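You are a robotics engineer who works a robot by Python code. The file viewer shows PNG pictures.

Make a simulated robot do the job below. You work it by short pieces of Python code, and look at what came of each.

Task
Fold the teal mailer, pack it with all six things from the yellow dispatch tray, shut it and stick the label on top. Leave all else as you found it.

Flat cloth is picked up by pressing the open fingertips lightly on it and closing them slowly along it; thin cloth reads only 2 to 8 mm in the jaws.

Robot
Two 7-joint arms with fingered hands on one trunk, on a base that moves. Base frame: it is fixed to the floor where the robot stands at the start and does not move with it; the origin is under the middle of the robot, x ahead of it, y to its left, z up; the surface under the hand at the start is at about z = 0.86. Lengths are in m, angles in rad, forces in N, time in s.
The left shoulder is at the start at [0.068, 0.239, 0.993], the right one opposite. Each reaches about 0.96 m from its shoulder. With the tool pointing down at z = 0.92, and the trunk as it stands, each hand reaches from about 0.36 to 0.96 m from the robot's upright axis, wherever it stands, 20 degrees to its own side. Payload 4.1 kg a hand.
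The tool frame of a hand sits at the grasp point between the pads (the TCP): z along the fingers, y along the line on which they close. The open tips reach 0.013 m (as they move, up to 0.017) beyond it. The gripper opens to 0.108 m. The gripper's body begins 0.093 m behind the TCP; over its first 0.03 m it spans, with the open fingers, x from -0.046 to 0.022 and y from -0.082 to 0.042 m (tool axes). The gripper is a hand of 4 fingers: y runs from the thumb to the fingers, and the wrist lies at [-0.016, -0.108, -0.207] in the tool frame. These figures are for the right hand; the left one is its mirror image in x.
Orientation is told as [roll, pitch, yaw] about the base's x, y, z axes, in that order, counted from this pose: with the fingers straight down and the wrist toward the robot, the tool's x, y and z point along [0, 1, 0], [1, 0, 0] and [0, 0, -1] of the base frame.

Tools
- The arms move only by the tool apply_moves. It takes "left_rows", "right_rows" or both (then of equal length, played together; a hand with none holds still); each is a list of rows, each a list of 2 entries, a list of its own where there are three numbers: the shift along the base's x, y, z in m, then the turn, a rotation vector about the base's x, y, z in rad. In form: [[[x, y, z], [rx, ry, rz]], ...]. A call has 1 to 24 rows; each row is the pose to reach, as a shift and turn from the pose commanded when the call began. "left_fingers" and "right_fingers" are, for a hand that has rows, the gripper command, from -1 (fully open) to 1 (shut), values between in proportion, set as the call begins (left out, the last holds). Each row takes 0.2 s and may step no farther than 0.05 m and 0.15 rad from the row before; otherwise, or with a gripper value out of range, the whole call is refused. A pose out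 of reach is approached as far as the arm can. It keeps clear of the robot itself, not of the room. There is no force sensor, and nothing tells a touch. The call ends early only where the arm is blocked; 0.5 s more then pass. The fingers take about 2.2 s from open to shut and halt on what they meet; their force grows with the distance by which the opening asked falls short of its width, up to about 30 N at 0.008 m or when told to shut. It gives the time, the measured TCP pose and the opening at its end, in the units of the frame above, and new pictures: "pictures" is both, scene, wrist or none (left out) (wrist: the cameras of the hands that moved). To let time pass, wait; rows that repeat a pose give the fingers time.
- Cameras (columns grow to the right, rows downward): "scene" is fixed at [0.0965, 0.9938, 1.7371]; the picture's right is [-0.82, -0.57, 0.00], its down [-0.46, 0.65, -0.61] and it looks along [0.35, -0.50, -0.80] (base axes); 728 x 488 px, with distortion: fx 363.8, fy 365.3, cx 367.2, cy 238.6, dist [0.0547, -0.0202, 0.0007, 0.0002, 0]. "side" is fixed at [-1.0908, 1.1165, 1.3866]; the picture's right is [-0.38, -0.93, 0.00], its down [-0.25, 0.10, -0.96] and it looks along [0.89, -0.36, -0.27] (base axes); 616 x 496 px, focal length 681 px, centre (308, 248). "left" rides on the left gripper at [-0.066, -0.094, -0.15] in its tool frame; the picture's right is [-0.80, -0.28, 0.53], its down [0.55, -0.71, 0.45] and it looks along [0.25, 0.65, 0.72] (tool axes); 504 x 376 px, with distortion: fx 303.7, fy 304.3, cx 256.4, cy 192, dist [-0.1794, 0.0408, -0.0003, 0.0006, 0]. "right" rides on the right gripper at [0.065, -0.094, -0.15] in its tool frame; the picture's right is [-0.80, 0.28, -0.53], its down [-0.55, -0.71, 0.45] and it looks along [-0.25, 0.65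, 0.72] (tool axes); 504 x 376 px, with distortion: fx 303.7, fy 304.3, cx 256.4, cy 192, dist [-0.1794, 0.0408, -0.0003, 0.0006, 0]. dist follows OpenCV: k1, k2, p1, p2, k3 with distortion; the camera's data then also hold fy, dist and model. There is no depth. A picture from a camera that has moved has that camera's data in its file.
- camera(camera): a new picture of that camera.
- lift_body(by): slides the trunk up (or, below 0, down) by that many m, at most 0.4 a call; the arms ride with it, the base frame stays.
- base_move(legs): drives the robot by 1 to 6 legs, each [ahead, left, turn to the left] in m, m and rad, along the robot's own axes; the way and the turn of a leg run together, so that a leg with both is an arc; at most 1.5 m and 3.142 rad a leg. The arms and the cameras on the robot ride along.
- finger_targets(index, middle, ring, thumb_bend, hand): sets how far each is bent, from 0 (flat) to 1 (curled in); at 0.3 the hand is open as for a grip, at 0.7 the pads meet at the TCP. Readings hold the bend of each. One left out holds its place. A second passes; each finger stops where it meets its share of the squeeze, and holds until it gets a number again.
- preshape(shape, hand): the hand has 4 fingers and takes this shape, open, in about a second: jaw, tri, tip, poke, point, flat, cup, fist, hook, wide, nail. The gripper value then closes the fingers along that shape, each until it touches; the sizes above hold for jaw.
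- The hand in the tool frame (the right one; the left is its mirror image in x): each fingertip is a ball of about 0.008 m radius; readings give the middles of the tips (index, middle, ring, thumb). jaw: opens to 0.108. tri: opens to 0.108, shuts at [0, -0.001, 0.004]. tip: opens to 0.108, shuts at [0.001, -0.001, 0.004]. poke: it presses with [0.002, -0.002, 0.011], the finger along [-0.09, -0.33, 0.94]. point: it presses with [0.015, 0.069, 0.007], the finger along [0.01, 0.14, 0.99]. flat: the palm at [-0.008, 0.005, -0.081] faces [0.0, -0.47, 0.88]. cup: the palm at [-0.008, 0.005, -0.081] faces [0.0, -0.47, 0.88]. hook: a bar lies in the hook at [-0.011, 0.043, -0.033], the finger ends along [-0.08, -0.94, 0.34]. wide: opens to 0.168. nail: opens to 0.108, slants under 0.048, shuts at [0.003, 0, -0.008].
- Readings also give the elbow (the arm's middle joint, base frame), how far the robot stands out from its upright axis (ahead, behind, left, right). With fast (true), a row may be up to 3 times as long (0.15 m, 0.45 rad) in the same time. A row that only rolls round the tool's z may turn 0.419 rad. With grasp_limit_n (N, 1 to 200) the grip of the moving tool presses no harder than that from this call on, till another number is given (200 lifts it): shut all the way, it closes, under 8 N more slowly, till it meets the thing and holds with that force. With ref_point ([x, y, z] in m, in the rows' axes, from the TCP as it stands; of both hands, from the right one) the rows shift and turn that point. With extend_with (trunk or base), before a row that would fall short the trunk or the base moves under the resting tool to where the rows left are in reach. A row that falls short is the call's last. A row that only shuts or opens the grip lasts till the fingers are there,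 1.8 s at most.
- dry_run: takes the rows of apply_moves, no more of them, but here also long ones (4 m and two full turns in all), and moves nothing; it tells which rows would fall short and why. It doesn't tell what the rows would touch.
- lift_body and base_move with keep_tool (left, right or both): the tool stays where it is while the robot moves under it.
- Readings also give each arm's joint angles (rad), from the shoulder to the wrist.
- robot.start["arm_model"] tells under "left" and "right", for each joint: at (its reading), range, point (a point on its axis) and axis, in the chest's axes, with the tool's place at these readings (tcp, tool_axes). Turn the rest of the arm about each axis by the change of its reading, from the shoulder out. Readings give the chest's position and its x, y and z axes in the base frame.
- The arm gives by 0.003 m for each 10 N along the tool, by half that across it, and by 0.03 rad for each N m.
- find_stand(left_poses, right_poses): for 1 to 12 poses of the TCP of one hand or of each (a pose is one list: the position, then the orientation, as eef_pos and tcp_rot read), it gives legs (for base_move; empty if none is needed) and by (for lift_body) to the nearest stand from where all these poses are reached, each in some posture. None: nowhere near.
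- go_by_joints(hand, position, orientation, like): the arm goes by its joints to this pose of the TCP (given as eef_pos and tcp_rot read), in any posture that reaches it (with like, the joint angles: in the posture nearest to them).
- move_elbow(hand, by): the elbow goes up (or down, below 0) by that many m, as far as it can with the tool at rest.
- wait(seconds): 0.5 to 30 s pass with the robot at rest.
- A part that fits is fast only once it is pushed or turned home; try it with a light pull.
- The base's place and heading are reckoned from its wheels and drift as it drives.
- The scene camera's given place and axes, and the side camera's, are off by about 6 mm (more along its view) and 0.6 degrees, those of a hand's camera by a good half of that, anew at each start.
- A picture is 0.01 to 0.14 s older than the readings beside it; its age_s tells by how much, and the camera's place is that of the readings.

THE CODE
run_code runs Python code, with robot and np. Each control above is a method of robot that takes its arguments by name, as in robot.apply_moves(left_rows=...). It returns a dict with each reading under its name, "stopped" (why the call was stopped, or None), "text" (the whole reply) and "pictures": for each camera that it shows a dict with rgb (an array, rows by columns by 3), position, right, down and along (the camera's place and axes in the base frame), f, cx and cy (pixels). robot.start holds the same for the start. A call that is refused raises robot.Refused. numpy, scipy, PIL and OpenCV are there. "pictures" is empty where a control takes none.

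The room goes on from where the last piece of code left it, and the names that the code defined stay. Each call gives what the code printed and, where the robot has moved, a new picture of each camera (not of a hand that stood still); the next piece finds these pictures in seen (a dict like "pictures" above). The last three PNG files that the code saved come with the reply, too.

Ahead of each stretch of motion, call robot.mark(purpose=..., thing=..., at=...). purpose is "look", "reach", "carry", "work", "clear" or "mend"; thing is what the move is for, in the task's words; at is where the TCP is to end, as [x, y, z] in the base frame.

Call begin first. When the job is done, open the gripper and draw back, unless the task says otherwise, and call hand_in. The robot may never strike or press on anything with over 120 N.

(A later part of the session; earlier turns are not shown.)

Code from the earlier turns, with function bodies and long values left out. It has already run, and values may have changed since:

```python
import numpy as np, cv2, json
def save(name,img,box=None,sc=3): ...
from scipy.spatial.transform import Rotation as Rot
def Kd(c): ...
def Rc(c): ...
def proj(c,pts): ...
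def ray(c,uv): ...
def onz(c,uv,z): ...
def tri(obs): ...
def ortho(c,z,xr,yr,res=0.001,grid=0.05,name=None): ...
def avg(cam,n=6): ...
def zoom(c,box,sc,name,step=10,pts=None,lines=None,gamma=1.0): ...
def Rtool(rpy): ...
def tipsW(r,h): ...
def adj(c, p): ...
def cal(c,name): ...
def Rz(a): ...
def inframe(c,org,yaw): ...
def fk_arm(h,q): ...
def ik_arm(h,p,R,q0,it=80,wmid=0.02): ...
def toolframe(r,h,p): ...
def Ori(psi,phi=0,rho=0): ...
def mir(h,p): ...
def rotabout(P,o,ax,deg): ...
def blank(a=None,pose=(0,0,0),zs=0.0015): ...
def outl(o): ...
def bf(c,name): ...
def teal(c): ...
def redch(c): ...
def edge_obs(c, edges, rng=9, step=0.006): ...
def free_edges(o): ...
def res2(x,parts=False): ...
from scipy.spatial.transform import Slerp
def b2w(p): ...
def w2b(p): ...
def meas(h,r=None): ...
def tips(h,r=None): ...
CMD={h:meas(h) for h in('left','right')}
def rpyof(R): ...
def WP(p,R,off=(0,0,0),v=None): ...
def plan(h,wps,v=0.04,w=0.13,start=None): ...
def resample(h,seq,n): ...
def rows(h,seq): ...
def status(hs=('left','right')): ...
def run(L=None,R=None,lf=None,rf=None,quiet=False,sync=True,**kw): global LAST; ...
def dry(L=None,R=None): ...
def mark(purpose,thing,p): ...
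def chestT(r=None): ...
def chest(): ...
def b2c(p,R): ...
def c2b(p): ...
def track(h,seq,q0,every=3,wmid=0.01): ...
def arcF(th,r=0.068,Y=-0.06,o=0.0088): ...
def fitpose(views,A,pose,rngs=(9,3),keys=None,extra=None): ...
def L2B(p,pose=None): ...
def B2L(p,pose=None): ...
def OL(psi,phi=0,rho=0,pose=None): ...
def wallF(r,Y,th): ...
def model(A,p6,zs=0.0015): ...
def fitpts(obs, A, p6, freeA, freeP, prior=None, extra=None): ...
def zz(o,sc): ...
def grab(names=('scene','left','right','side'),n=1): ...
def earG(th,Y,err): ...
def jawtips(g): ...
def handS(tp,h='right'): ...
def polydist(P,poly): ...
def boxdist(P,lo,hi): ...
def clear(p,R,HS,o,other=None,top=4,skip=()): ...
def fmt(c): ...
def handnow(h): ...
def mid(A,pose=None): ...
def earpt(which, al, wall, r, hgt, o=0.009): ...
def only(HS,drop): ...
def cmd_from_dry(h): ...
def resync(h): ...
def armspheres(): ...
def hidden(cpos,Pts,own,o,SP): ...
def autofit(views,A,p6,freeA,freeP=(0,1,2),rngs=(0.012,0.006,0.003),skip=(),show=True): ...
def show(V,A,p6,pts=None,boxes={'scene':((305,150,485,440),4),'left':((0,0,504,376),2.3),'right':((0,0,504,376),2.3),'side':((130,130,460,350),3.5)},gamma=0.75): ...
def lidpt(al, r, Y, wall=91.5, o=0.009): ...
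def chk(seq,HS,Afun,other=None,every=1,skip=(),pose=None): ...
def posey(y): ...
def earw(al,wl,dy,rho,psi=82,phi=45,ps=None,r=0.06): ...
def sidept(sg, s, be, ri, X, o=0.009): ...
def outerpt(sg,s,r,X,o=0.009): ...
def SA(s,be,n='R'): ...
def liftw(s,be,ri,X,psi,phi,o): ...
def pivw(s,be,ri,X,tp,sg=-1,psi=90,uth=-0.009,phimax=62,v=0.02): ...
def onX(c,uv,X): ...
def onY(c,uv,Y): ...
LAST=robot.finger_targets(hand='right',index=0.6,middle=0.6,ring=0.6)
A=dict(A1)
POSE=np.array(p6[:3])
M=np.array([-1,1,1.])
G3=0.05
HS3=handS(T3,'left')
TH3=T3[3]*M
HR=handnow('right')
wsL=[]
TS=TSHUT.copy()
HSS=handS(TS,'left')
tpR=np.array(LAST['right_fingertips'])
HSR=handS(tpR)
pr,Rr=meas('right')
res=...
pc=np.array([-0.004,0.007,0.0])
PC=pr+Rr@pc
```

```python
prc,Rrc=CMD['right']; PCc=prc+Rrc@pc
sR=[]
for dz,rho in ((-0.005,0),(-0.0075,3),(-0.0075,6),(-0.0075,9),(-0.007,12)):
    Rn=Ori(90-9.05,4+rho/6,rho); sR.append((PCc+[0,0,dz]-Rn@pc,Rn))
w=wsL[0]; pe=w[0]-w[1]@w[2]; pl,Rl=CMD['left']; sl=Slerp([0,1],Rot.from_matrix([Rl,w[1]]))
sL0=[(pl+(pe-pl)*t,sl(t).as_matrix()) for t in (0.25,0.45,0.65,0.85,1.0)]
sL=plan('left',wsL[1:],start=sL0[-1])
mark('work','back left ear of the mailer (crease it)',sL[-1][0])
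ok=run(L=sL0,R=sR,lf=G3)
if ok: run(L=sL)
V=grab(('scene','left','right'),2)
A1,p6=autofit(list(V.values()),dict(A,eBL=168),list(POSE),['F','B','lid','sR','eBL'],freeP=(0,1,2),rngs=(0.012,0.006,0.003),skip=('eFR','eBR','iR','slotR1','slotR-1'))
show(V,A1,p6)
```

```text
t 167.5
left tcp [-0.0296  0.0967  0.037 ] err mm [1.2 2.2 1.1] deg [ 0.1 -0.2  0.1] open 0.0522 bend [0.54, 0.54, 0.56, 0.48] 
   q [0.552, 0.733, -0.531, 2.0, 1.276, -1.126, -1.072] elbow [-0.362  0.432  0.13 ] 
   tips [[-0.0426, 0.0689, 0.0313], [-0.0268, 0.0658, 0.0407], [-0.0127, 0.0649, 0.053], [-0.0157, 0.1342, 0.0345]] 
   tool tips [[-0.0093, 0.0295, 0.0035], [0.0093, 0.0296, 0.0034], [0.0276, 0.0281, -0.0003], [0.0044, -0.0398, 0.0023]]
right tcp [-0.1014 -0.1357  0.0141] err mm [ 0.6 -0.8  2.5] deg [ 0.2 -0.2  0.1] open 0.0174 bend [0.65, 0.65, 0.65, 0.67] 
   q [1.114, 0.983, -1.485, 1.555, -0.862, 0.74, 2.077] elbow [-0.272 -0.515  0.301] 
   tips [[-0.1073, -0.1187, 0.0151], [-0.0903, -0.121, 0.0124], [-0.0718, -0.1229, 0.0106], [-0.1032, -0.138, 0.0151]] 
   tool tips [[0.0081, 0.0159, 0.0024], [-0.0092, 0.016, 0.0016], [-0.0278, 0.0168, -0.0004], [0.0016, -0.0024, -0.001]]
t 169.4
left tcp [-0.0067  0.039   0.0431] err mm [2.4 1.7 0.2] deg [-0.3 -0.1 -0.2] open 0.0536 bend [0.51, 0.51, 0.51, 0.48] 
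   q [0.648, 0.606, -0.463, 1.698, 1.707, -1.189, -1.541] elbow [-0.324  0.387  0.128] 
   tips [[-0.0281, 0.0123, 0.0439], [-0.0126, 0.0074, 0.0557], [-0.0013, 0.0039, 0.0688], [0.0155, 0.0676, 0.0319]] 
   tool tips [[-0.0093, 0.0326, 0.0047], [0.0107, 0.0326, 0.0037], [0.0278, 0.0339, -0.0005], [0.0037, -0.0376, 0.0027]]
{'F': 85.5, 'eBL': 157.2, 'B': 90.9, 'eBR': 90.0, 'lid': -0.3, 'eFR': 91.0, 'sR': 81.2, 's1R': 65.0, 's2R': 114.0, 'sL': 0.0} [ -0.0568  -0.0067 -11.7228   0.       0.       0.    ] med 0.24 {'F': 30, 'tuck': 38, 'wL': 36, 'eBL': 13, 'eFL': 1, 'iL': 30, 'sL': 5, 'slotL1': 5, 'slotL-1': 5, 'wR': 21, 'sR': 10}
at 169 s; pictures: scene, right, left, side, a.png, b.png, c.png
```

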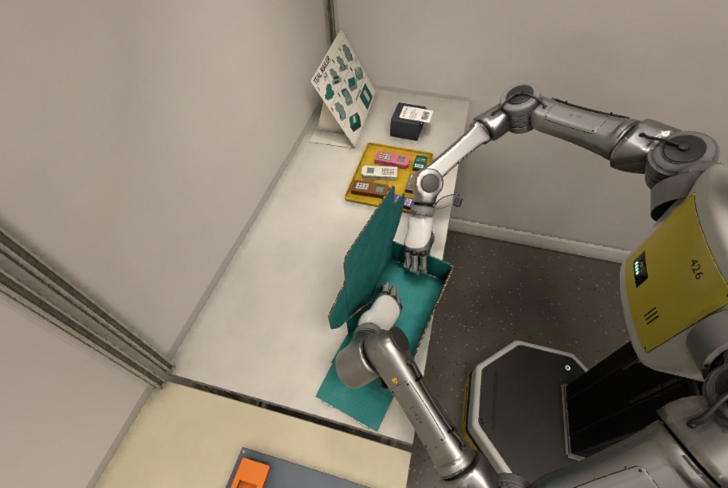

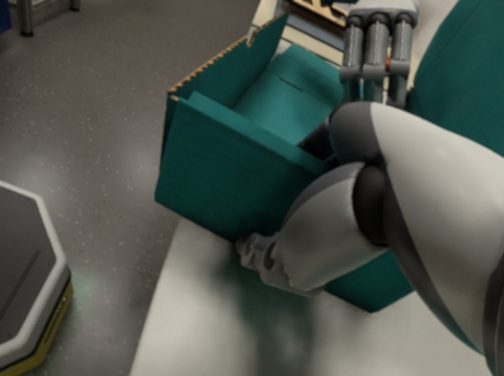

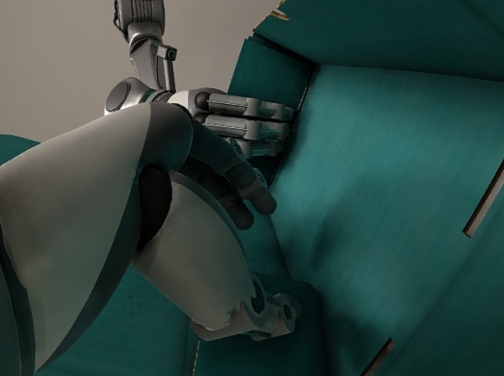

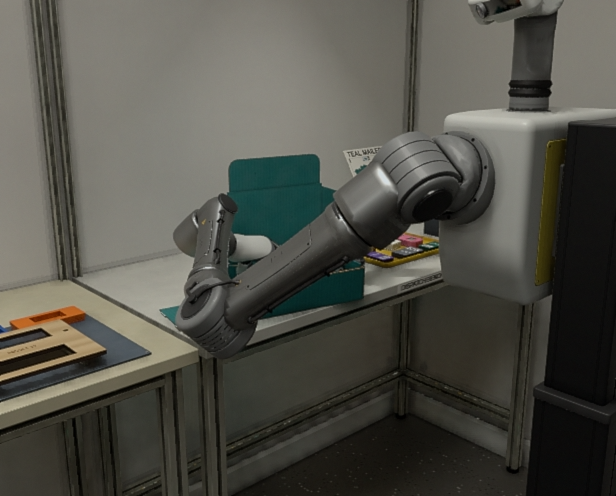

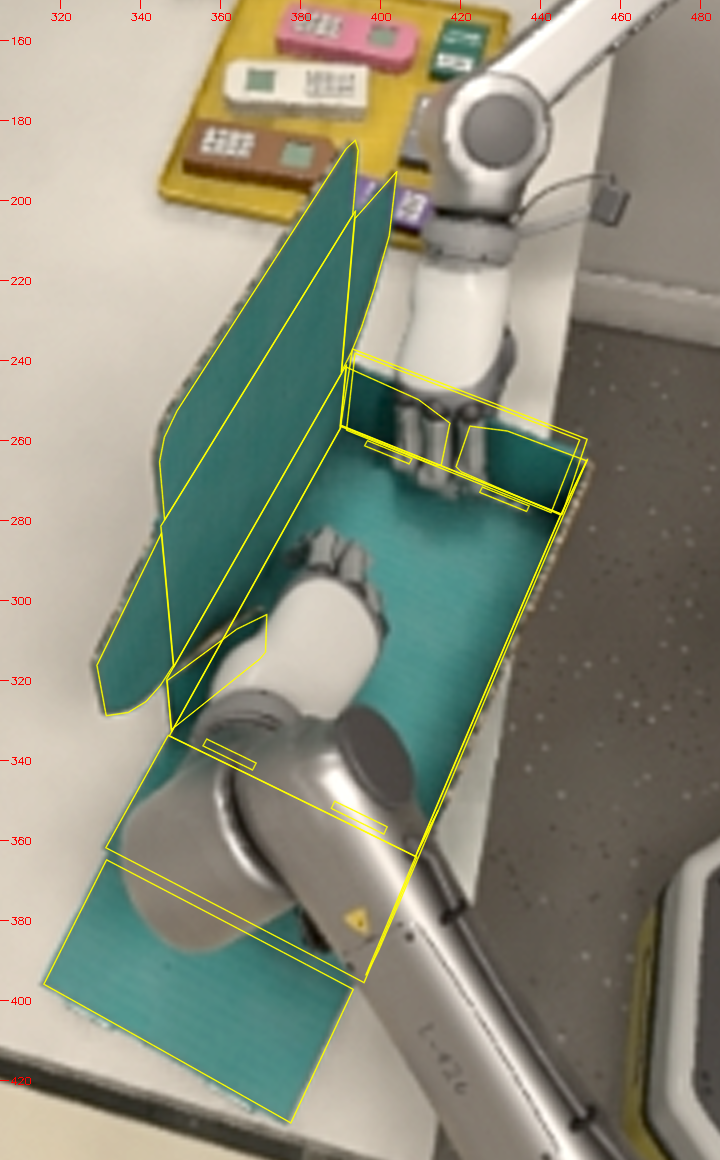

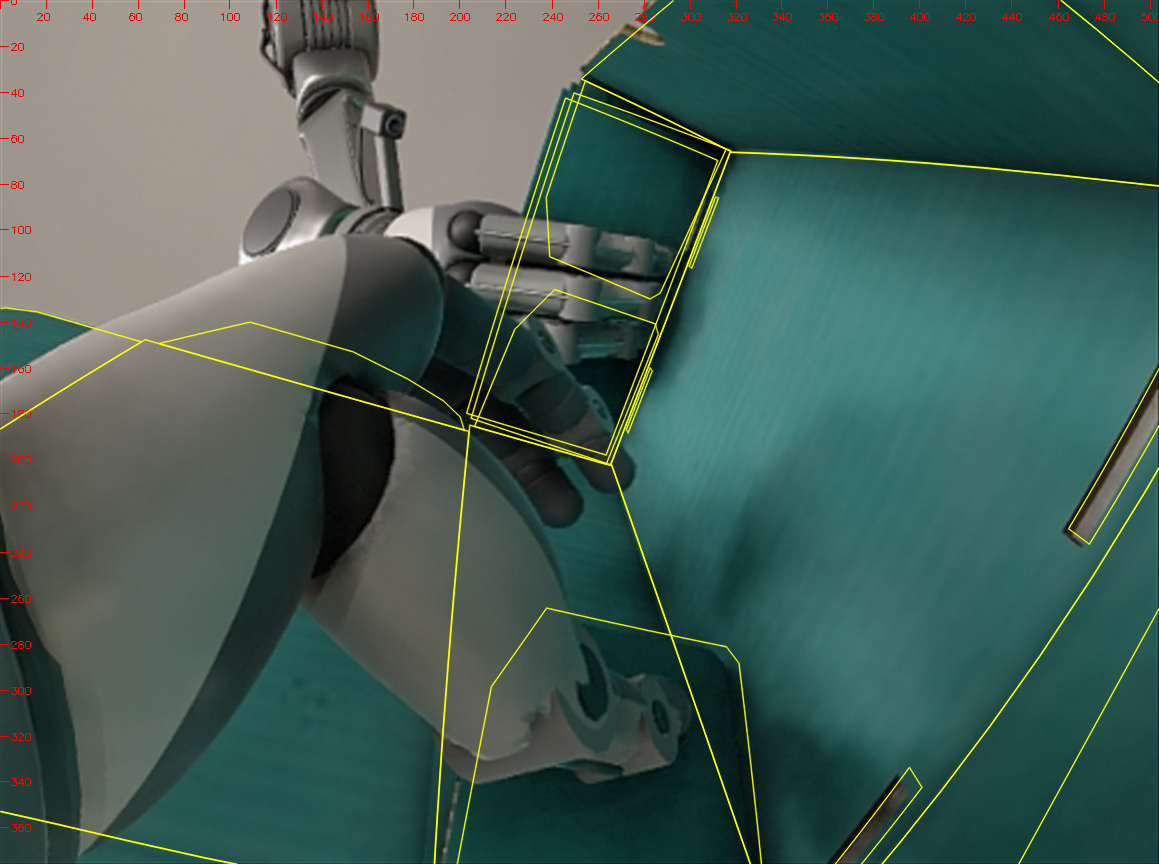

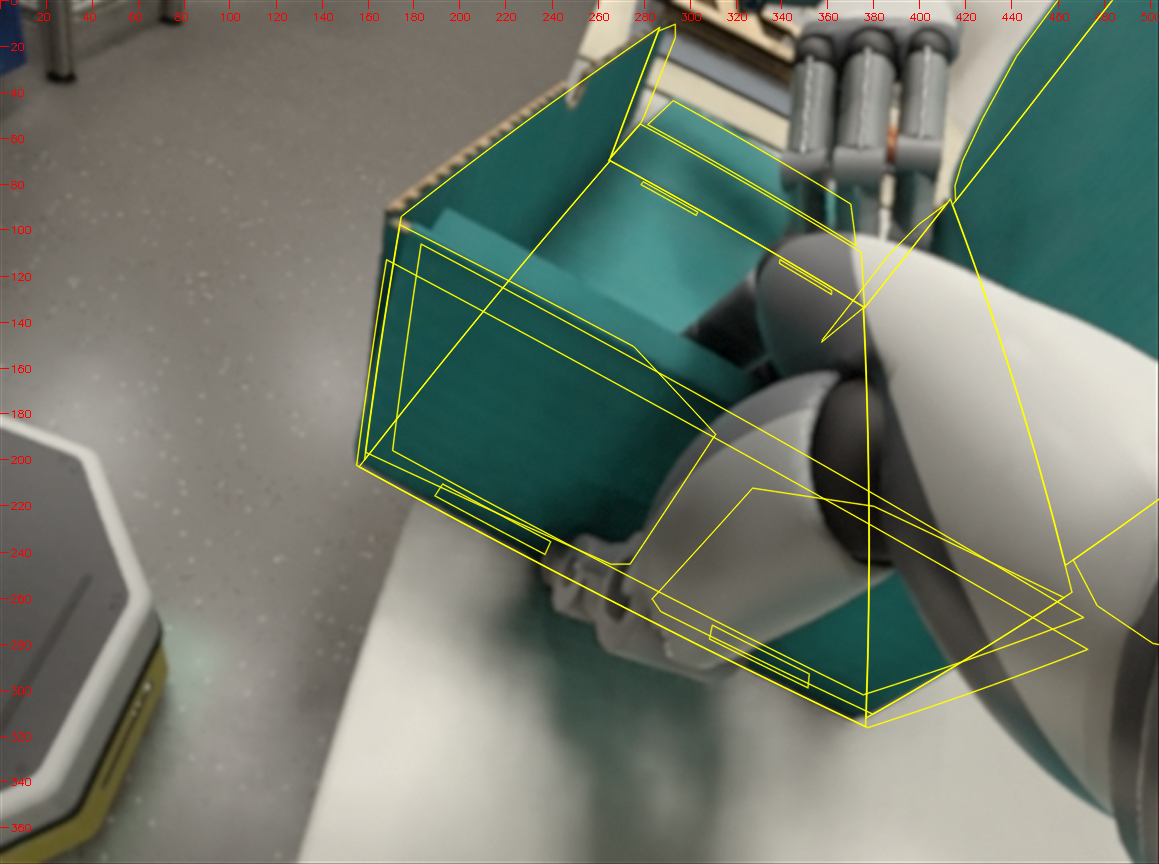

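```python
A=dict(A1); A['sR']=91; POSE=np.array(p6[:3]); PIV2=L2B([-0.015,-0.13,0])
def poseR(y):
    q=PIV2-Rz(np.radians(y))@np.array([-0.015,-0.13,0]); return np.array([q[0],q[1],y])
ps=poseR(POSE[2]-0.8); HR=handnow('right')
w=WP(L2B(earpt('BL',175,90,0.058,0.032,0.0095),ps),OL(-113,17,36,ps),TH3,v=0.01); p=w[0]-w[1]@w[2]
print(fmt(clear(p,w[1],HS3,mid(dict(A,eBL=175),ps),HR,top=6)))
s=plan('left',[w]); print(len(s))
run(L=s)
V=grab(('scene','left','right'),2)
A1,p6=autofit(list(V.values()),dict(A,eBL=172),list(ps),['F','B','lid','eBL'],freeP=(0,1,2),rngs=(0.008,0.005,0.003),skip=('eFR','eBR','iR','slotR1','slotR-1'))
show(V,A1,p6)
```

```text
eBL/thT:0 B/thT:5 lid/ringT:14 wL/wrist:21 base/thT:23 table/thT:25
3
t 170.5
left tcp [0.0089 0.0243 0.0444] err mm [ 2.3 -1.1  1.6] deg [-0.3  0.3  0.1] open 0.0567 bend [0.51, 0.51, 0.51, 0.46] 
   q [0.717, 0.559, -0.468, 1.569, 1.763, -1.26, -1.649] elbow [-0.301  0.368  0.137] 
   tips [[-0.0146, -0.0006, 0.0453], [0.0003, -0.0065, 0.0573], [0.0112, -0.0109, 0.0705], [0.0353, 0.0532, 0.0322]] 
   tool tips [[-0.0093, 0.0326, 0.0047], [0.0107, 0.0326, 0.0037], [0.0278, 0.0339, -0.0005], [0.0038, -0.0407, 0.0028]]
{'F': 88.2, 'eBL': 169.0, 'B': 88.3, 'eBR': 90.0, 'lid': 2.4, 'eFR': 91.0, 'sR': 91.0, 's1R': 65.0, 's2R': 114.0, 'sL': 0.0} [ -0.052   -0.0088 -15.3186   0.       0.       0.    ] med 0.26 {'F': 30, 'tuck': 38, 'wL': 33, 'eBL': 9, 'eFL': 6, 'iL': 18, 'slotL1': 5, 'slotL-1': 1, 'wR': 21, 'sR': 22}
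at 170 s; pictures: scene, left, side, a.png, b.png, c.png
```

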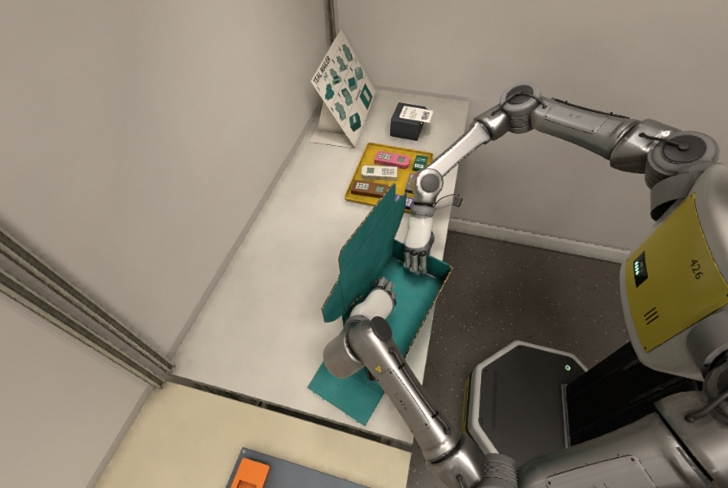

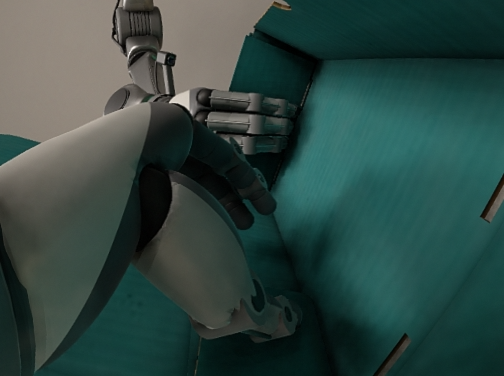

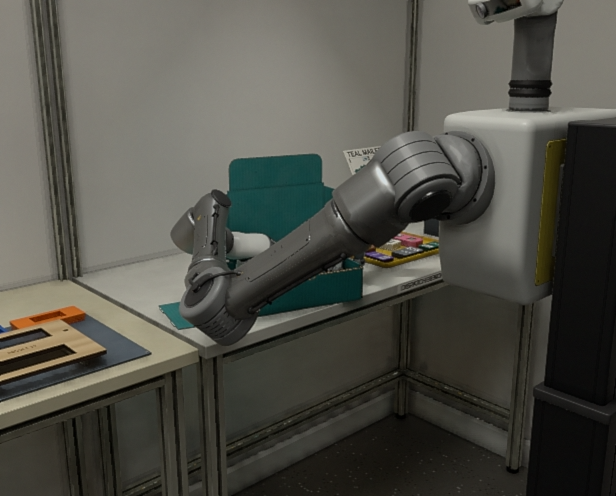

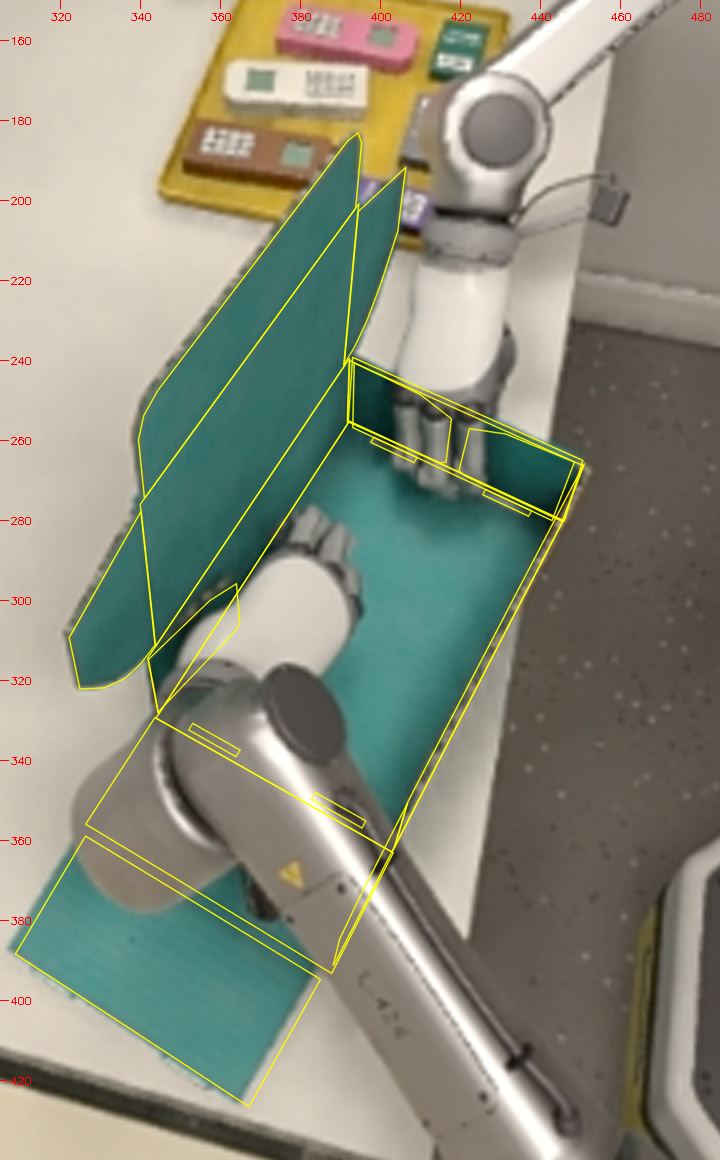

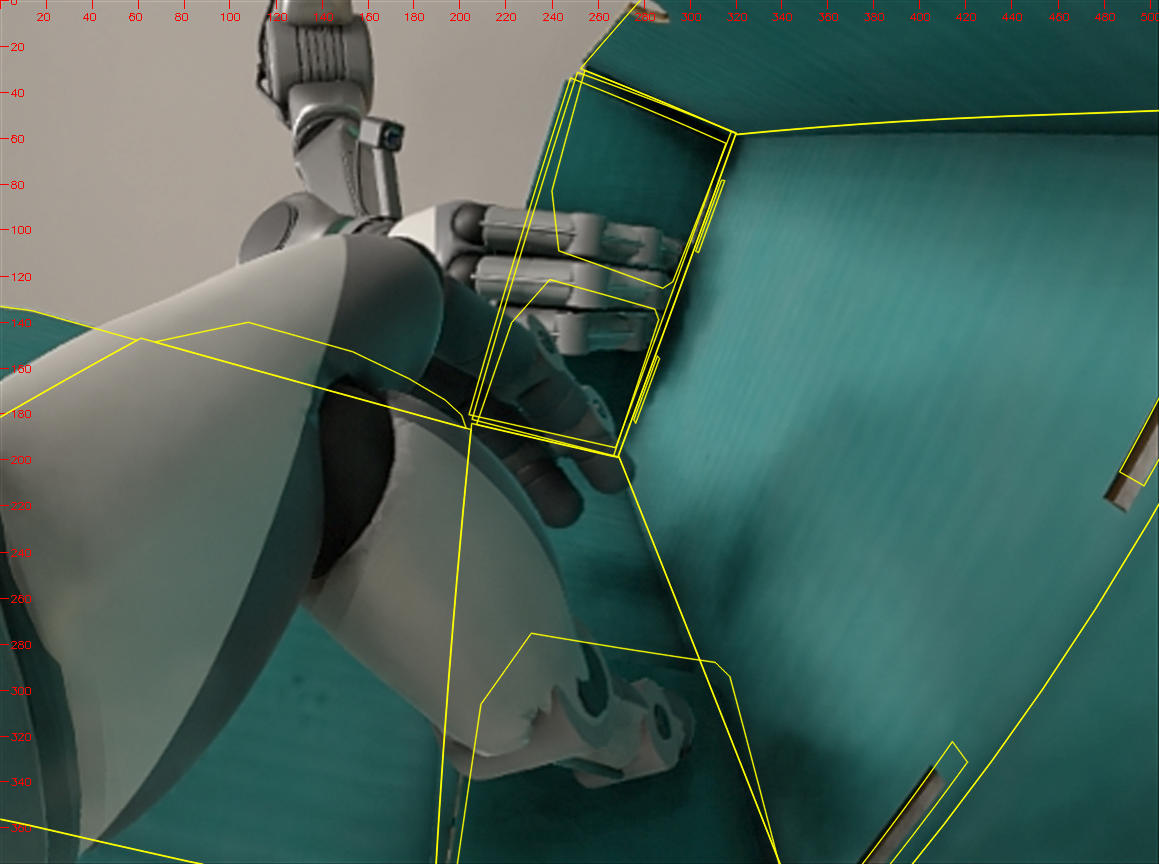

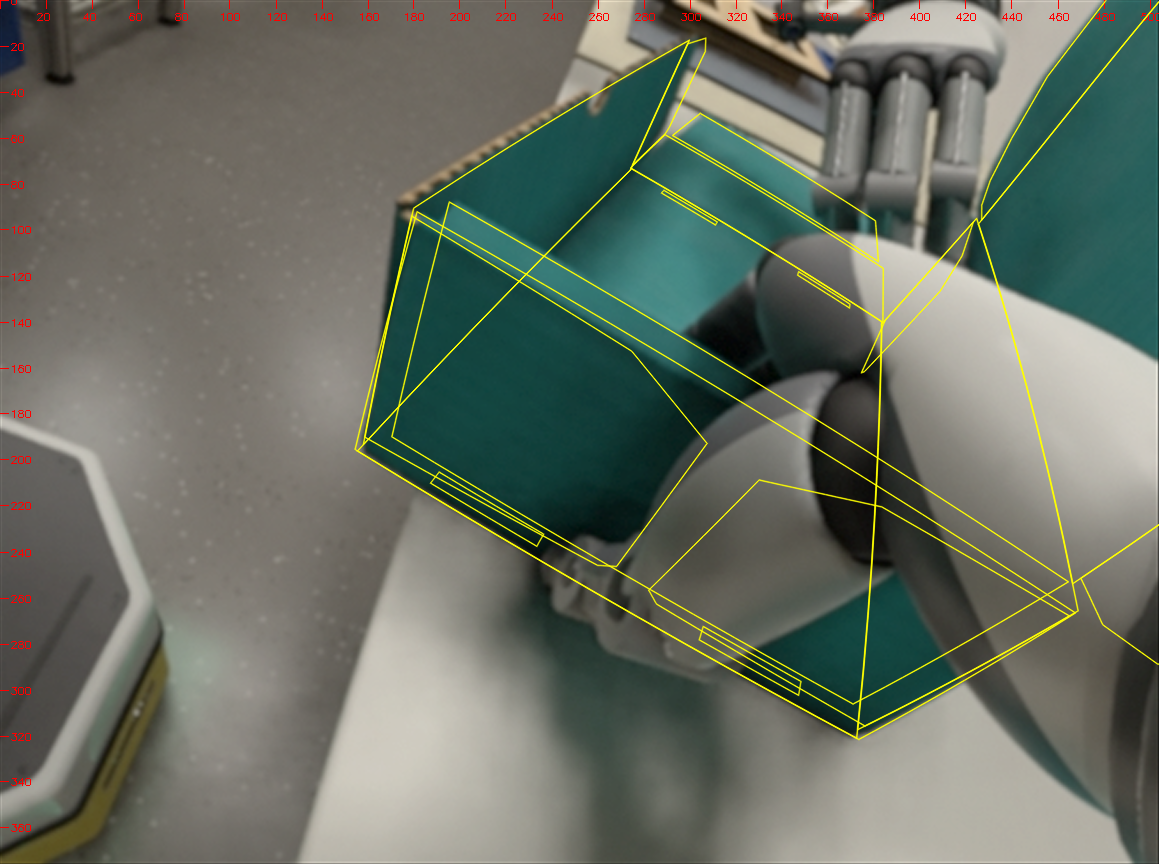

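```python
A1,p6=autofit(list(V.values()),A1,list(p6[:3])+[0,0,0],['F','B','lid','eBL','sL'],freeP=(0,1,2,3,4,5),rngs=(0.008,0.005,0.003),skip=('eFR','eBR','iR','slotR1','slotR-1'))
A=dict(A1); A['sL']=0; POSE=np.array(p6[:3]); print(B2L(tips('left')[3]))
ps=poseR(-13.5)
out=[WP(L2B([0.052,0.078,0.06]),OL(-110,15,31),TH3,v=0.02),WP(L2B([0.035,0.07,0.105]),OL(-106,12,24),TH3,v=0.03)]
sa=plan('left',out)
hv=[WP(L2B([-0.045,-0.04,0.135],ps),OL(-96,5,10,ps),(0,0,0)),WP(L2B([-0.072,-0.112,0.118],ps),OL(-90,0,0,ps),(0,0,0),v=0.025)]
sb=plan('left',hv,start=sa[-1]); print(len(sa),len(sb))
chk(sa,HS3,dict(A,eBL=160),HR); chk(sb,HSS,dict(A,eBL=90),HR,pose=ps); chk(sb[-4:],HS3,dict(A,eBL=90),HR,pose=ps); dry(L=sa+sb)
```

```text
{'F': 87.0, 'eBL': 167.4, 'B': 89.7, 'eBR': 90.0, 'lid': 0.6, 'eFR': 91.0, 'sR': 91.0, 's1R': 65.0, 's2R': 114.0, 'sL': 0.2} [ -0.0496  -0.0095 -15.5424   0.001   -0.2546  -0.6159] med 0.2 {'F': 30, 'tuck': 38, 'wL': 35, 'eBL': 8, 'iL': 29, 'sL': 4, 'slotL1': 5, 'slotL-1': 1, 'wR': 20, 'sR': 22}
[0.0649 0.0831 0.0322]
4 7
0 [0.003 0.027 0.056] eBL/thT:0 B/thT:20 lid/ringT:23 wL/wrist:35 base/thT:37
1 [-0.001  0.028  0.069] eBL/thT:4 B/thT:24 lid/ringT:27 wL/wrist:31 base/thT:50
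2 [-0.009  0.026  0.091] eBL/thT:15 lid/ringT:32 B/thT:33 wL/wrist:38 tuck/palm:51
3 [-0.018  0.023  0.113] eBL/thT:37 lid/ringT:38 wL/palm:46 tuck/palm:46 B/thT:47
0 [-0.047  0.004  0.12 ] lid/ringT:48 tuck/wrist:49 wL/wrist:61 B/ringT:69 hand/midP:79
1 [-0.077 -0.016  0.128] tuck/wrist:60 hand/midP:62 F/idxT:64 lid/ringT:71 wL/wrist:84
2 [-0.106 -0.036  0.135] hand/ringM:49 F/idxT:53 tuck/wrist:78 iR/midM:83 sR/midM:88
3 [-0.117 -0.052  0.131] hand/ringM:33 F/idxT:46 iR/idxT:66 sR/midM:72 eFR/idxT:72
4 [-0.128 -0.068  0.126] hand/ringT:19 F/idxT:40 iR/idxT:49 sR/idxT:55 eFR/idxT:56
5 [-0.138 -0.084  0.122] hand/ringT:10 F/idxT:33 iR/idxT:35 sR/idxT:40 eFR/idxT:41
6 [-0.149 -0.1    0.118] hand/ringT:12 iR/idxT:24 F/idxT:28 sR/idxT:28 eFR/idxT:30
0 [-0.117 -0.052  0.131] hand/ringT:17 F/idxT:47 iR/idxT:49 sR/idxT:54 eFR/idxT:56
1 [-0.128 -0.068  0.126] hand/ringT:9 iR/idxT:36 sR/idxT:40 F/idxT:41 eFR/idxT:43
2 [-0.138 -0.084  0.122] hand/ringT:10 iR/idxT:28 sR/idxT:31 eFR/idxT:34 F/idxT:34
3 [-0.149 -0.1    0.118] hand/ringT:18 sR/idxT:29 iR/idxT:29 F/idxT:31 eFR/idxT:32
every row is in reach
left fingertips at the last pose, as now bent (base frame): [[0.231, 0.43, 0.974], [0.25, 0.432, 0.974], [0.268, 0.433, 0.978], [0.235, 0.504, 0.975]]
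at 170 s; pictures: scene, side
```

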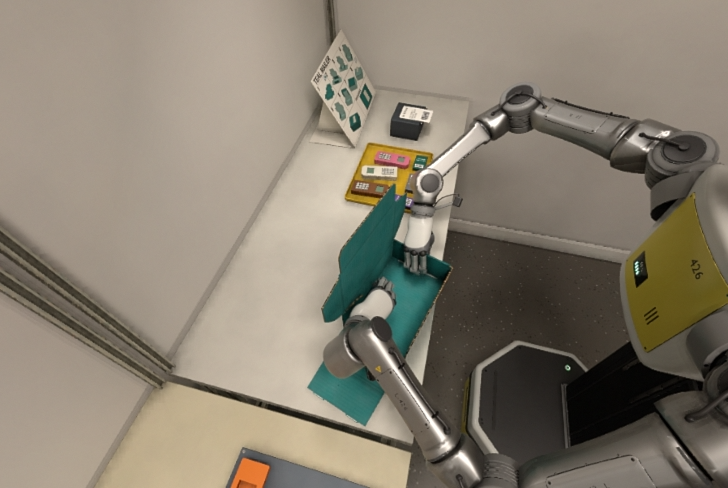

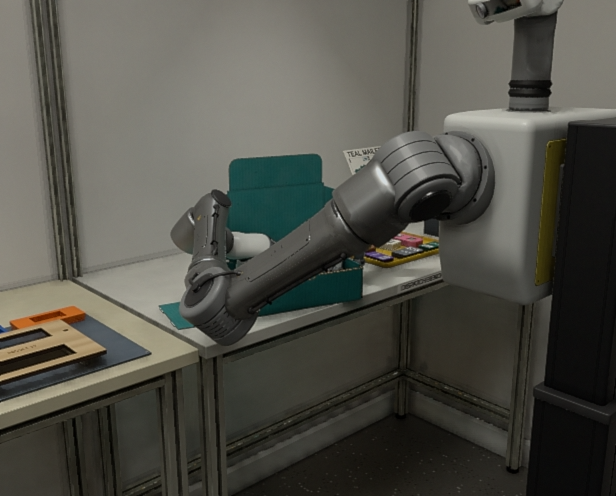

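```python
prc,Rrc=CMD['right']; prm,Rrm=meas('right')
PEND=np.array([-0.062,-0.022,9.0]); P0=poseR(-14.0)
pin0=L2B([-0.015,-0.13,0],P0); pin1=L2B([-0.015,-0.13,0],PEND)
yawR0=-9.05; yawR1=PEND[2]+1.5
N=9; sR=[]; poses=[]; sLb=[]
hv=[WP(L2B([-0.035,-0.035,0.14],PEND),OL(-97,5,12,PEND),(0,0,0)),WP(L2B([-0.074,-0.112,0.118],PEND),OL(-90,0,0,PEND),(0,0,0),v=0.025)]
sb=resample('left',plan('left',hv,start=sa[-1]),N) if False else None
def interp_seq(start,wps,n,h='left'):
    s=[start]+plan(h,wps,v=0.004,w=0.013,start=start); L=np.cumsum([0]+[np.linalg.norm(s[i+1][0]-s[i][0])+0.25*Rot.from_matrix(s[i+1][1]@s[i][1].T).magnitude() for i in range(len(s)-1)])
    return [s[min(len(s)-1,int(np.searchsorted(L,L[-1]*k/n-1e-9)))] for k in range(1,n+1)]
hv=[(w[0],w[1],w[2],None) for w in hv]
sb=interp_seq(sa[-1],hv,N)
for k in range(1,N+1):
    t=min(1,k/(N-2)); Rq=Rz(np.radians((yawR1-yawR0)*t)); pin=pin0+(pin1-pin0)*t
    p=pin+Rq@(prc-pin0); p[2]=prc[2]+0.003; sR.append((p,Rq@Rrc))
    y=P0[2]+(PEND[2]-P0[2])*t; q=pin-Rz(np.radians(y))@np.array([-0.015,-0.13,0]); poses.append(np.array([q[0],q[1],y]))
HSR=handS(np.array(LAST['right_fingertips']))
for k in range(N):
    HRk=(sR[k][0]+HSR[0]@sR[k][1].T,HSR[1]); o=mid(dict(A,eBL=90),poses[k])
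    print(k,sb[k][0].round(3),fmt(clear(*sb[k],HSS if k>4 else HS3,o,HRk,top=4)),'| R',fmt(clear(*sR[k],HSR,{k_:v for k_,v in o.items() if k_ in('wR','lid')},None,top=4)))
print({k:v.round(3).tolist() for k,v in mid(A,PEND).items() if k in('iL','base')})
dry(L=sa+sb,R=[CMD['right']]*4+sR)
```

```text
0 [-0.032  0.007  0.118] lid/ringT:41 tuck/palm:46 wL/wrist:50 B/thT:54 | R table/ringT:4 wR/wrist:17 lid/palm:33 tray/wrist:124
1 [-0.044 -0.007  0.123] tuck/wrist:45 lid/ringT:47 hand/midM:57 wL/wrist:60 | R table/ringT:4 wR/wrist:18 lid/palm:33 tray/wrist:124
2 [-0.057 -0.022  0.127] hand/midM:46 tuck/wrist:49 lid/ringT:55 wL/wrist:72 | R table/ringT:4 wR/wrist:19 lid/palm:33 tray/wrist:124
3 [-0.069 -0.037  0.132] hand/midT:39 tuck/wrist:59 lid/ringT:65 F/idxT:75 | R table/ringT:4 wR/palm:20 lid/palm:33 tray/wrist:124
4 [-0.083 -0.053  0.137] hand/midT:32 F/idxT:69 iR/idxT:69 tuck/wrist:74 | R table/ringT:4 wR/palm:21 lid/palm:33 tray/wrist:124
5 [-0.093 -0.069  0.138] hand/midM:43 F/idxT:60 iR/idxT:79 tuck/wrist:81 | R table/ringT:4 wR/palm:21 lid/palm:33 tray/wrist:124
6 [-0.101 -0.094  0.131] hand/ringT:27 F/idxT:48 iR/idxT:61 sR/idxT:66 | R table/ringT:4 wR/palm:22 lid/palm:33 tray/wrist:124
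7 [-0.11  -0.119  0.125] hand/ringT:12 F/idxT:37 iR/idxT:40 sR/idxT:45 | R table/ringT:4 wR/palm:22 lid/palm:33 tray/wrist:124
8 [-0.118 -0.144  0.118] hand/ringT:13 iR/midT:24 F/idxT:27 sR/idxT:28 | R table/ringT:4 wR/palm:22 lid/palm:33 tray/wrist:124
{'base': [[-0.124, -0.166, 0.001], [-0.166, 0.096, 0.001], [0.0, 0.122, 0.001], [0.042, -0.14, 0.001]], 'iL': [[-0.176, 0.18, 0.001], [-0.185, 0.255, 0.001], [-0.031, 0.28, 0.001], [-0.016, 0.205, 0.001]]}
every row is in reach
left fingertips at the last pose, as now bent (base frame): [[0.289, 0.4, 0.974], [0.305, 0.409, 0.974], [0.322, 0.417, 0.978], [0.265, 0.47, 0.975]]
right fingertips at the last pose, as now bent (base frame): [[0.326, 0.45, 0.875], [0.341, 0.458, 0.873], [0.357, 0.466, 0.872], [0.34, 0.436, 0.875]]
at 170 s; pictures: scene, side
```

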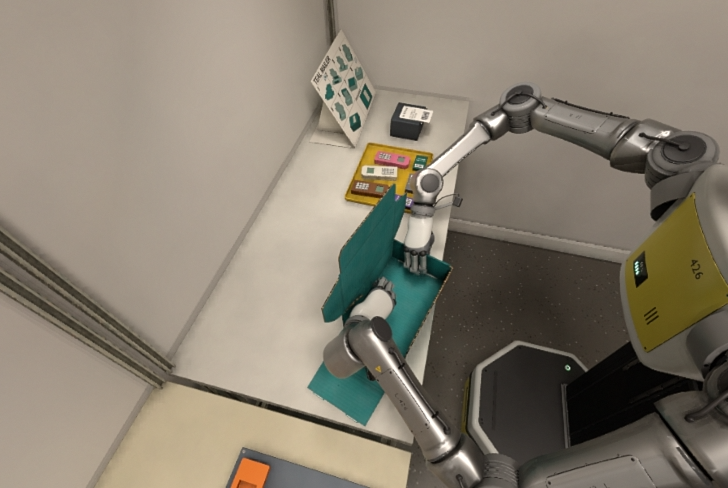

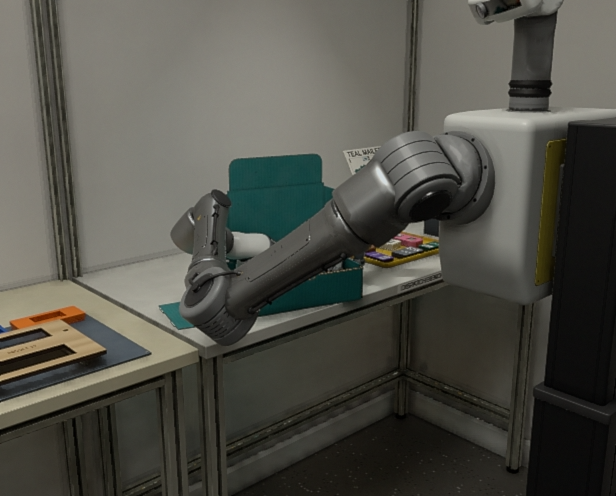

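```python
yawR1=PEND[2]+4; sR=[]
for k in range(1,N+1):
    t=min(1,k/(N-2)); Rq=Rz(np.radians((yawR1-yawR0)*t)); pin=pin0+(pin1-pin0)*t
    p=pin+Rq@(prc-pin0); p[2]=prc[2]+(0.0035 if k<N-1 else 0.001); sR.append((p,Rq@Rrc))
mark('clear','back left ear of the mailer',sa[-1][0])
ok=run(L=sa,quiet=True)
mark('reach','top of the right wall (left hand), while the right hand turns the mailer',sb[-1][0])
if ok: run(L=sb,R=sR,lf=1)
V=grab(('scene','left','right'),3)
A1,p6=autofit(list(V.values()),dict(A,eBL=88),list(PEND),['F','B','lid','eBL'],freeP=(0,1,2),rngs=(0.02,0.012,0.006,0.003),skip=('eFR','eBR','iR','slotR1','slotR-1'))
show(V,A1,p6)
```

```text
t 175.3
left tcp [-0.1147 -0.1446  0.1175] err mm [ 2.9 -0.4 -0.5] deg [ 0.   0.1 -0.1] open 0.0 bend [0.69, 0.74, 0.71, 0.75] 
   q [0.988, 0.346, -0.845, 1.962, 1.086, -1.41, 0.089] elbow [-0.23   0.257  0.178] 
   tips [[-0.1238, -0.1516, 0.1124], [-0.1045, -0.1379, 0.1181], [-0.0862, -0.1442, 0.1171], [-0.1174, -0.1448, 0.1168]] 
   tool tips [[-0.0101, 0.0055, 0.0051], [0.0111, -0.005, -0.0006], [0.0282, 0.004, 0.0004], [-0.0027, -0.0002, 0.0007]]
right tcp [-0.0586 -0.1574  0.0144] err mm [0.3 0.6 1.8] deg [ 0.  -0.1  0.2] open 0.0145 bend [0.64, 0.67, 0.68, 0.68] 
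   q [1.168, 0.813, -1.468, 1.169, -0.766, 1.197, 1.66] elbow [-0.235 -0.457  0.292] 
   tips [[-0.0727, -0.144, 0.0148], [-0.0532, -0.1415, 0.0132], [-0.0351, -0.1386, 0.011], [-0.0592, -0.1623, 0.0147]] 
   tool tips [[0.0102, 0.0162, 0.0035], [-0.0092, 0.014, 0.0008], [-0.0275, 0.0125, -0.001], [0.0019, -0.0046, -0.0004]]
{'F': 87.0, 'eBL': 87.3, 'B': 90.6, 'eBR': 90.0, 'lid': 0.4, 'eFR': 91.0, 'sR': 91.0, 's1R': 65.0, 's2R': 114.0, 'sL': 0.0} [-0.0604 -0.0216  7.0173  0.      0.      0.    ] med 0.25 {'F': 10, 'tuck': 6, 'wL': 15, 'eBL': 26, 'eFL': 3, 'iL': 30, 'sL': 10, 'slotL-1': 9, 'wR': 1, 'sR': 15}
at 175 s; pictures: scene, right, left, side, a.png, b.png, c.png
```

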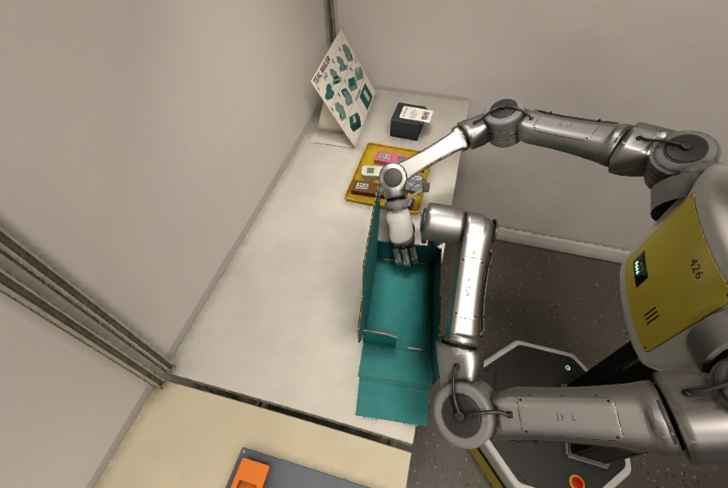

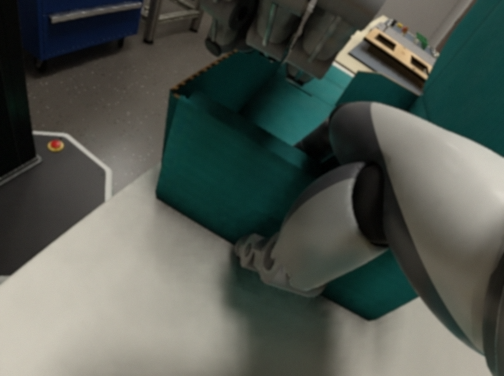

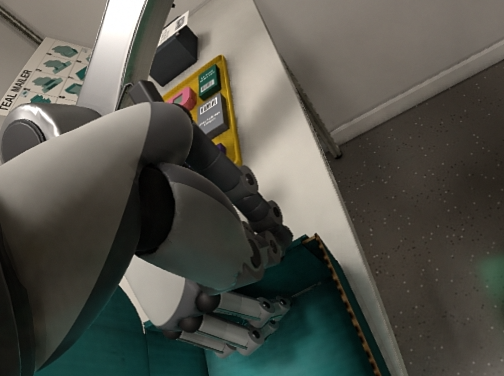

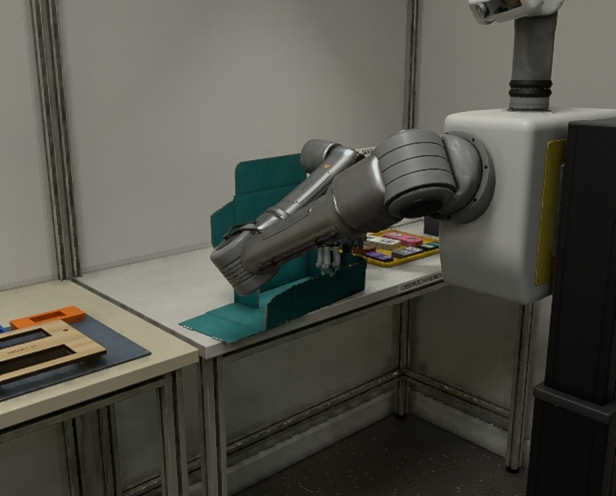

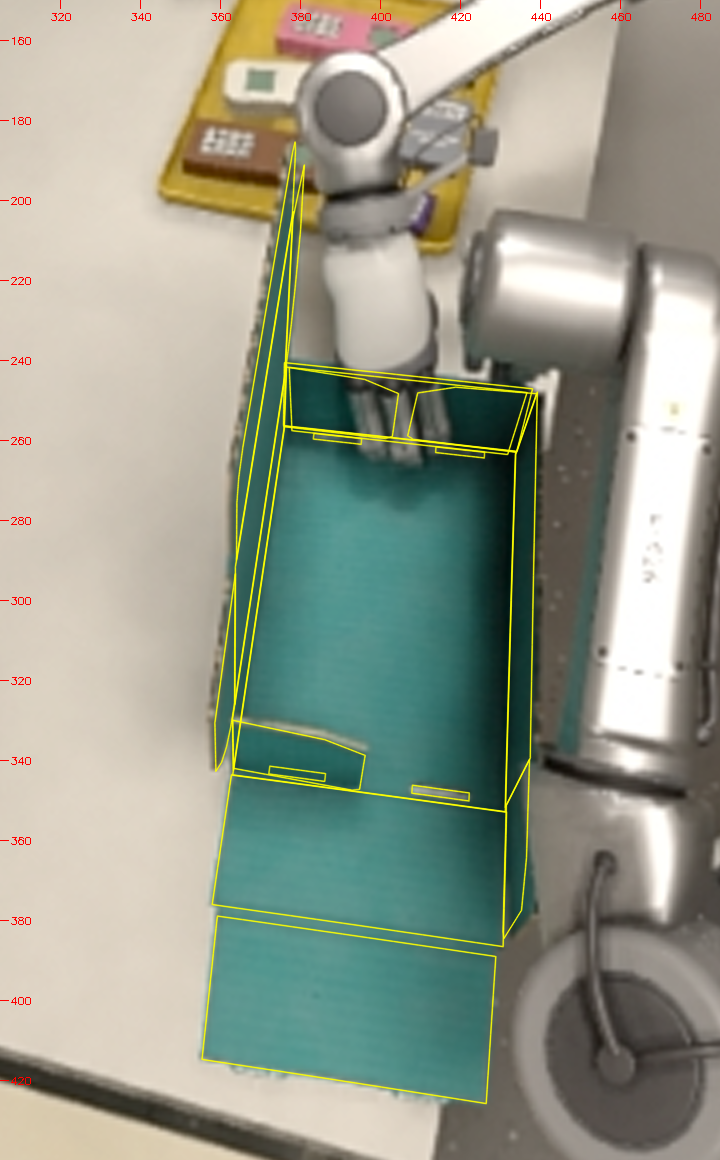

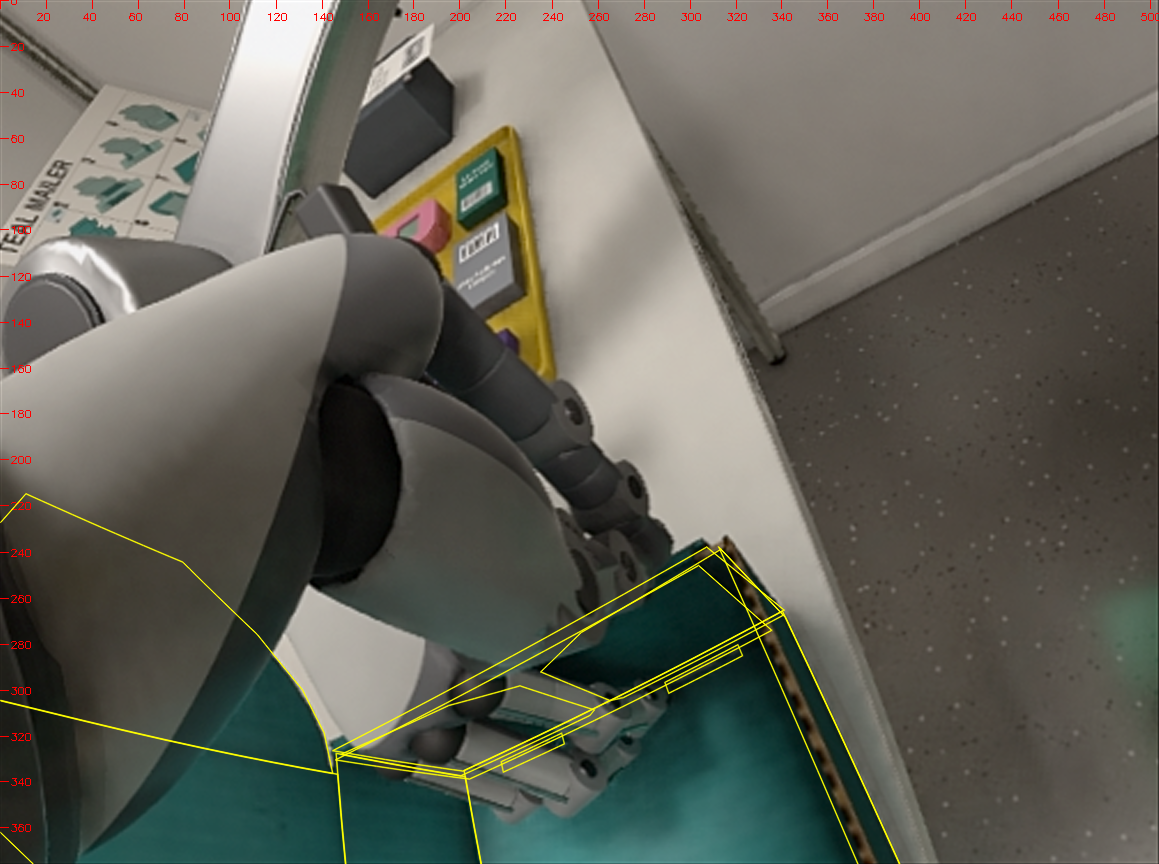

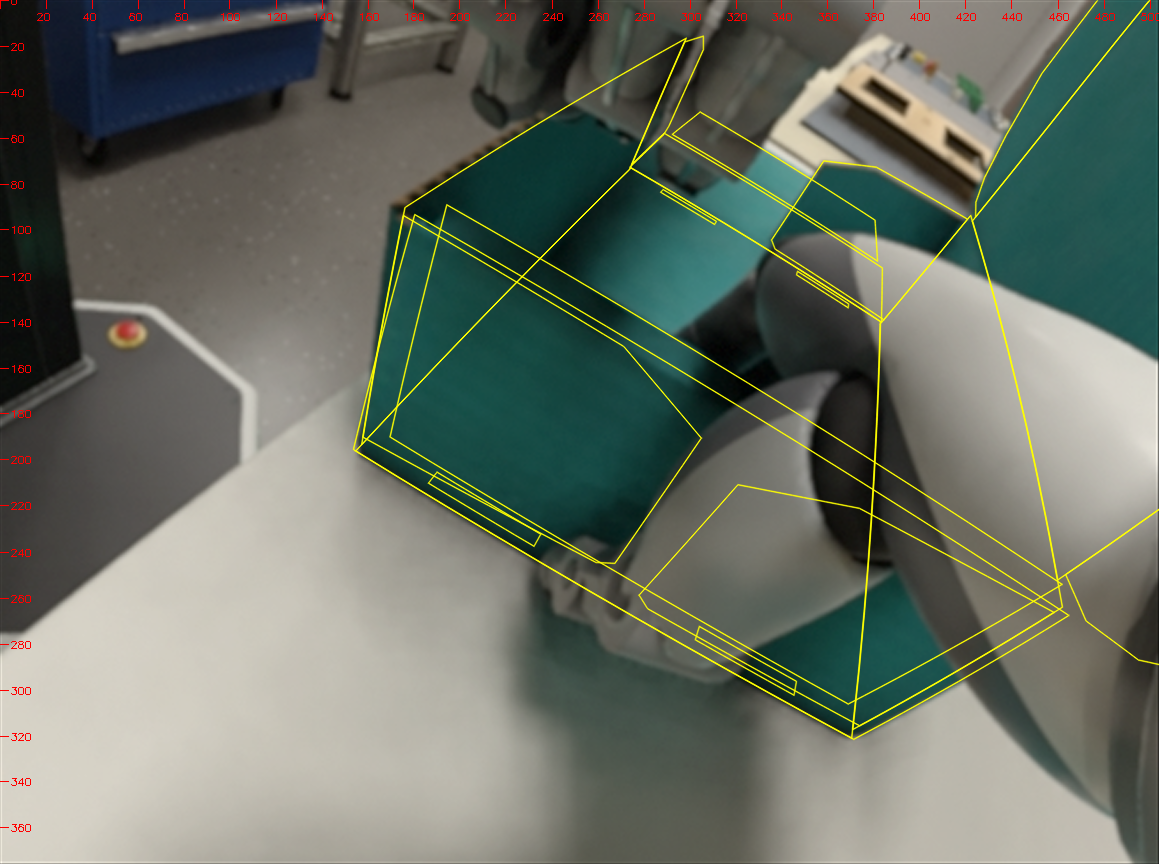

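```python
A=dict(A1); POSE=np.array(p6[:3]); HR=handnow('right')
print('R tips',np.array([B2L(t) for t in tips('right')]).round(4).tolist())
tpL=np.array(LAST['left_fingertips']); HSL=handS(tpL*M,'left')
# top ridge seen by the left camera
print(B2L(V['left']['position']))
for rho,X in ((-6,-0.075),(-3,-0.073),(0,-0.07)):
    R=OL(-89,0,rho); p=L2B([X,-0.1325+0.005,0.092])-R@tpL[0]
    print(rho,np.array([B2L(p+R@t) for t in tpL]).round(4).tolist(),fmt(clear(p,R,HSL,mid(A),HR,top=5)))
o=mid(A); 
zoom(V['left'],(240,210,340,310),10,'a.png',10,gamma=0.55,pts=[L2B([-0.081,-0.1325+u,0.083]) for u in (0.0,0.005)])
zoom(V['right'],(150,20,350,180),6,'b.png',10,gamma=0.6,pts=[L2B([-0.081,-0.1325+u,0.083]) for u in (0.0,0.005)]+list(tips('left')))
```

```text
R tips [[-0.0271, -0.12, 0.0148], [-0.0075, -0.1199, 0.0132], [0.0108, -0.1192, 0.011], [-0.016, -0.1398, 0.0147]]
[-0.1296 -0.027   0.2661]
-6 [[-0.075, -0.1275, 0.092], [-0.0535, -0.1166, 0.0955], [-0.0365, -0.1253, 0.0927], [-0.0673, -0.1217, 0.0956]] iR/idxT:2 sR/idxT:5 hand/ringP:5 eFR/idxT:7 F/idxT:10
-3 [[-0.073, -0.1275, 0.092], [-0.0517, -0.1166, 0.0966], [-0.0345, -0.1253, 0.0947], [-0.0655, -0.1217, 0.096]] iR/idxT:2 hand/ringM:4 sR/idxT:5 eFR/idxT:7 F/idxT:12
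0 [[-0.07, -0.1275, 0.092], [-0.049, -0.1166, 0.0977], [-0.0317, -0.1253, 0.0967], [-0.0627, -0.1217, 0.0964]] hand/ringM:2 iR/idxT:2 sR/idxT:5 eFR/idxT:7 F/idxT:14
at 175 s; pictures: a.png, b.png
```

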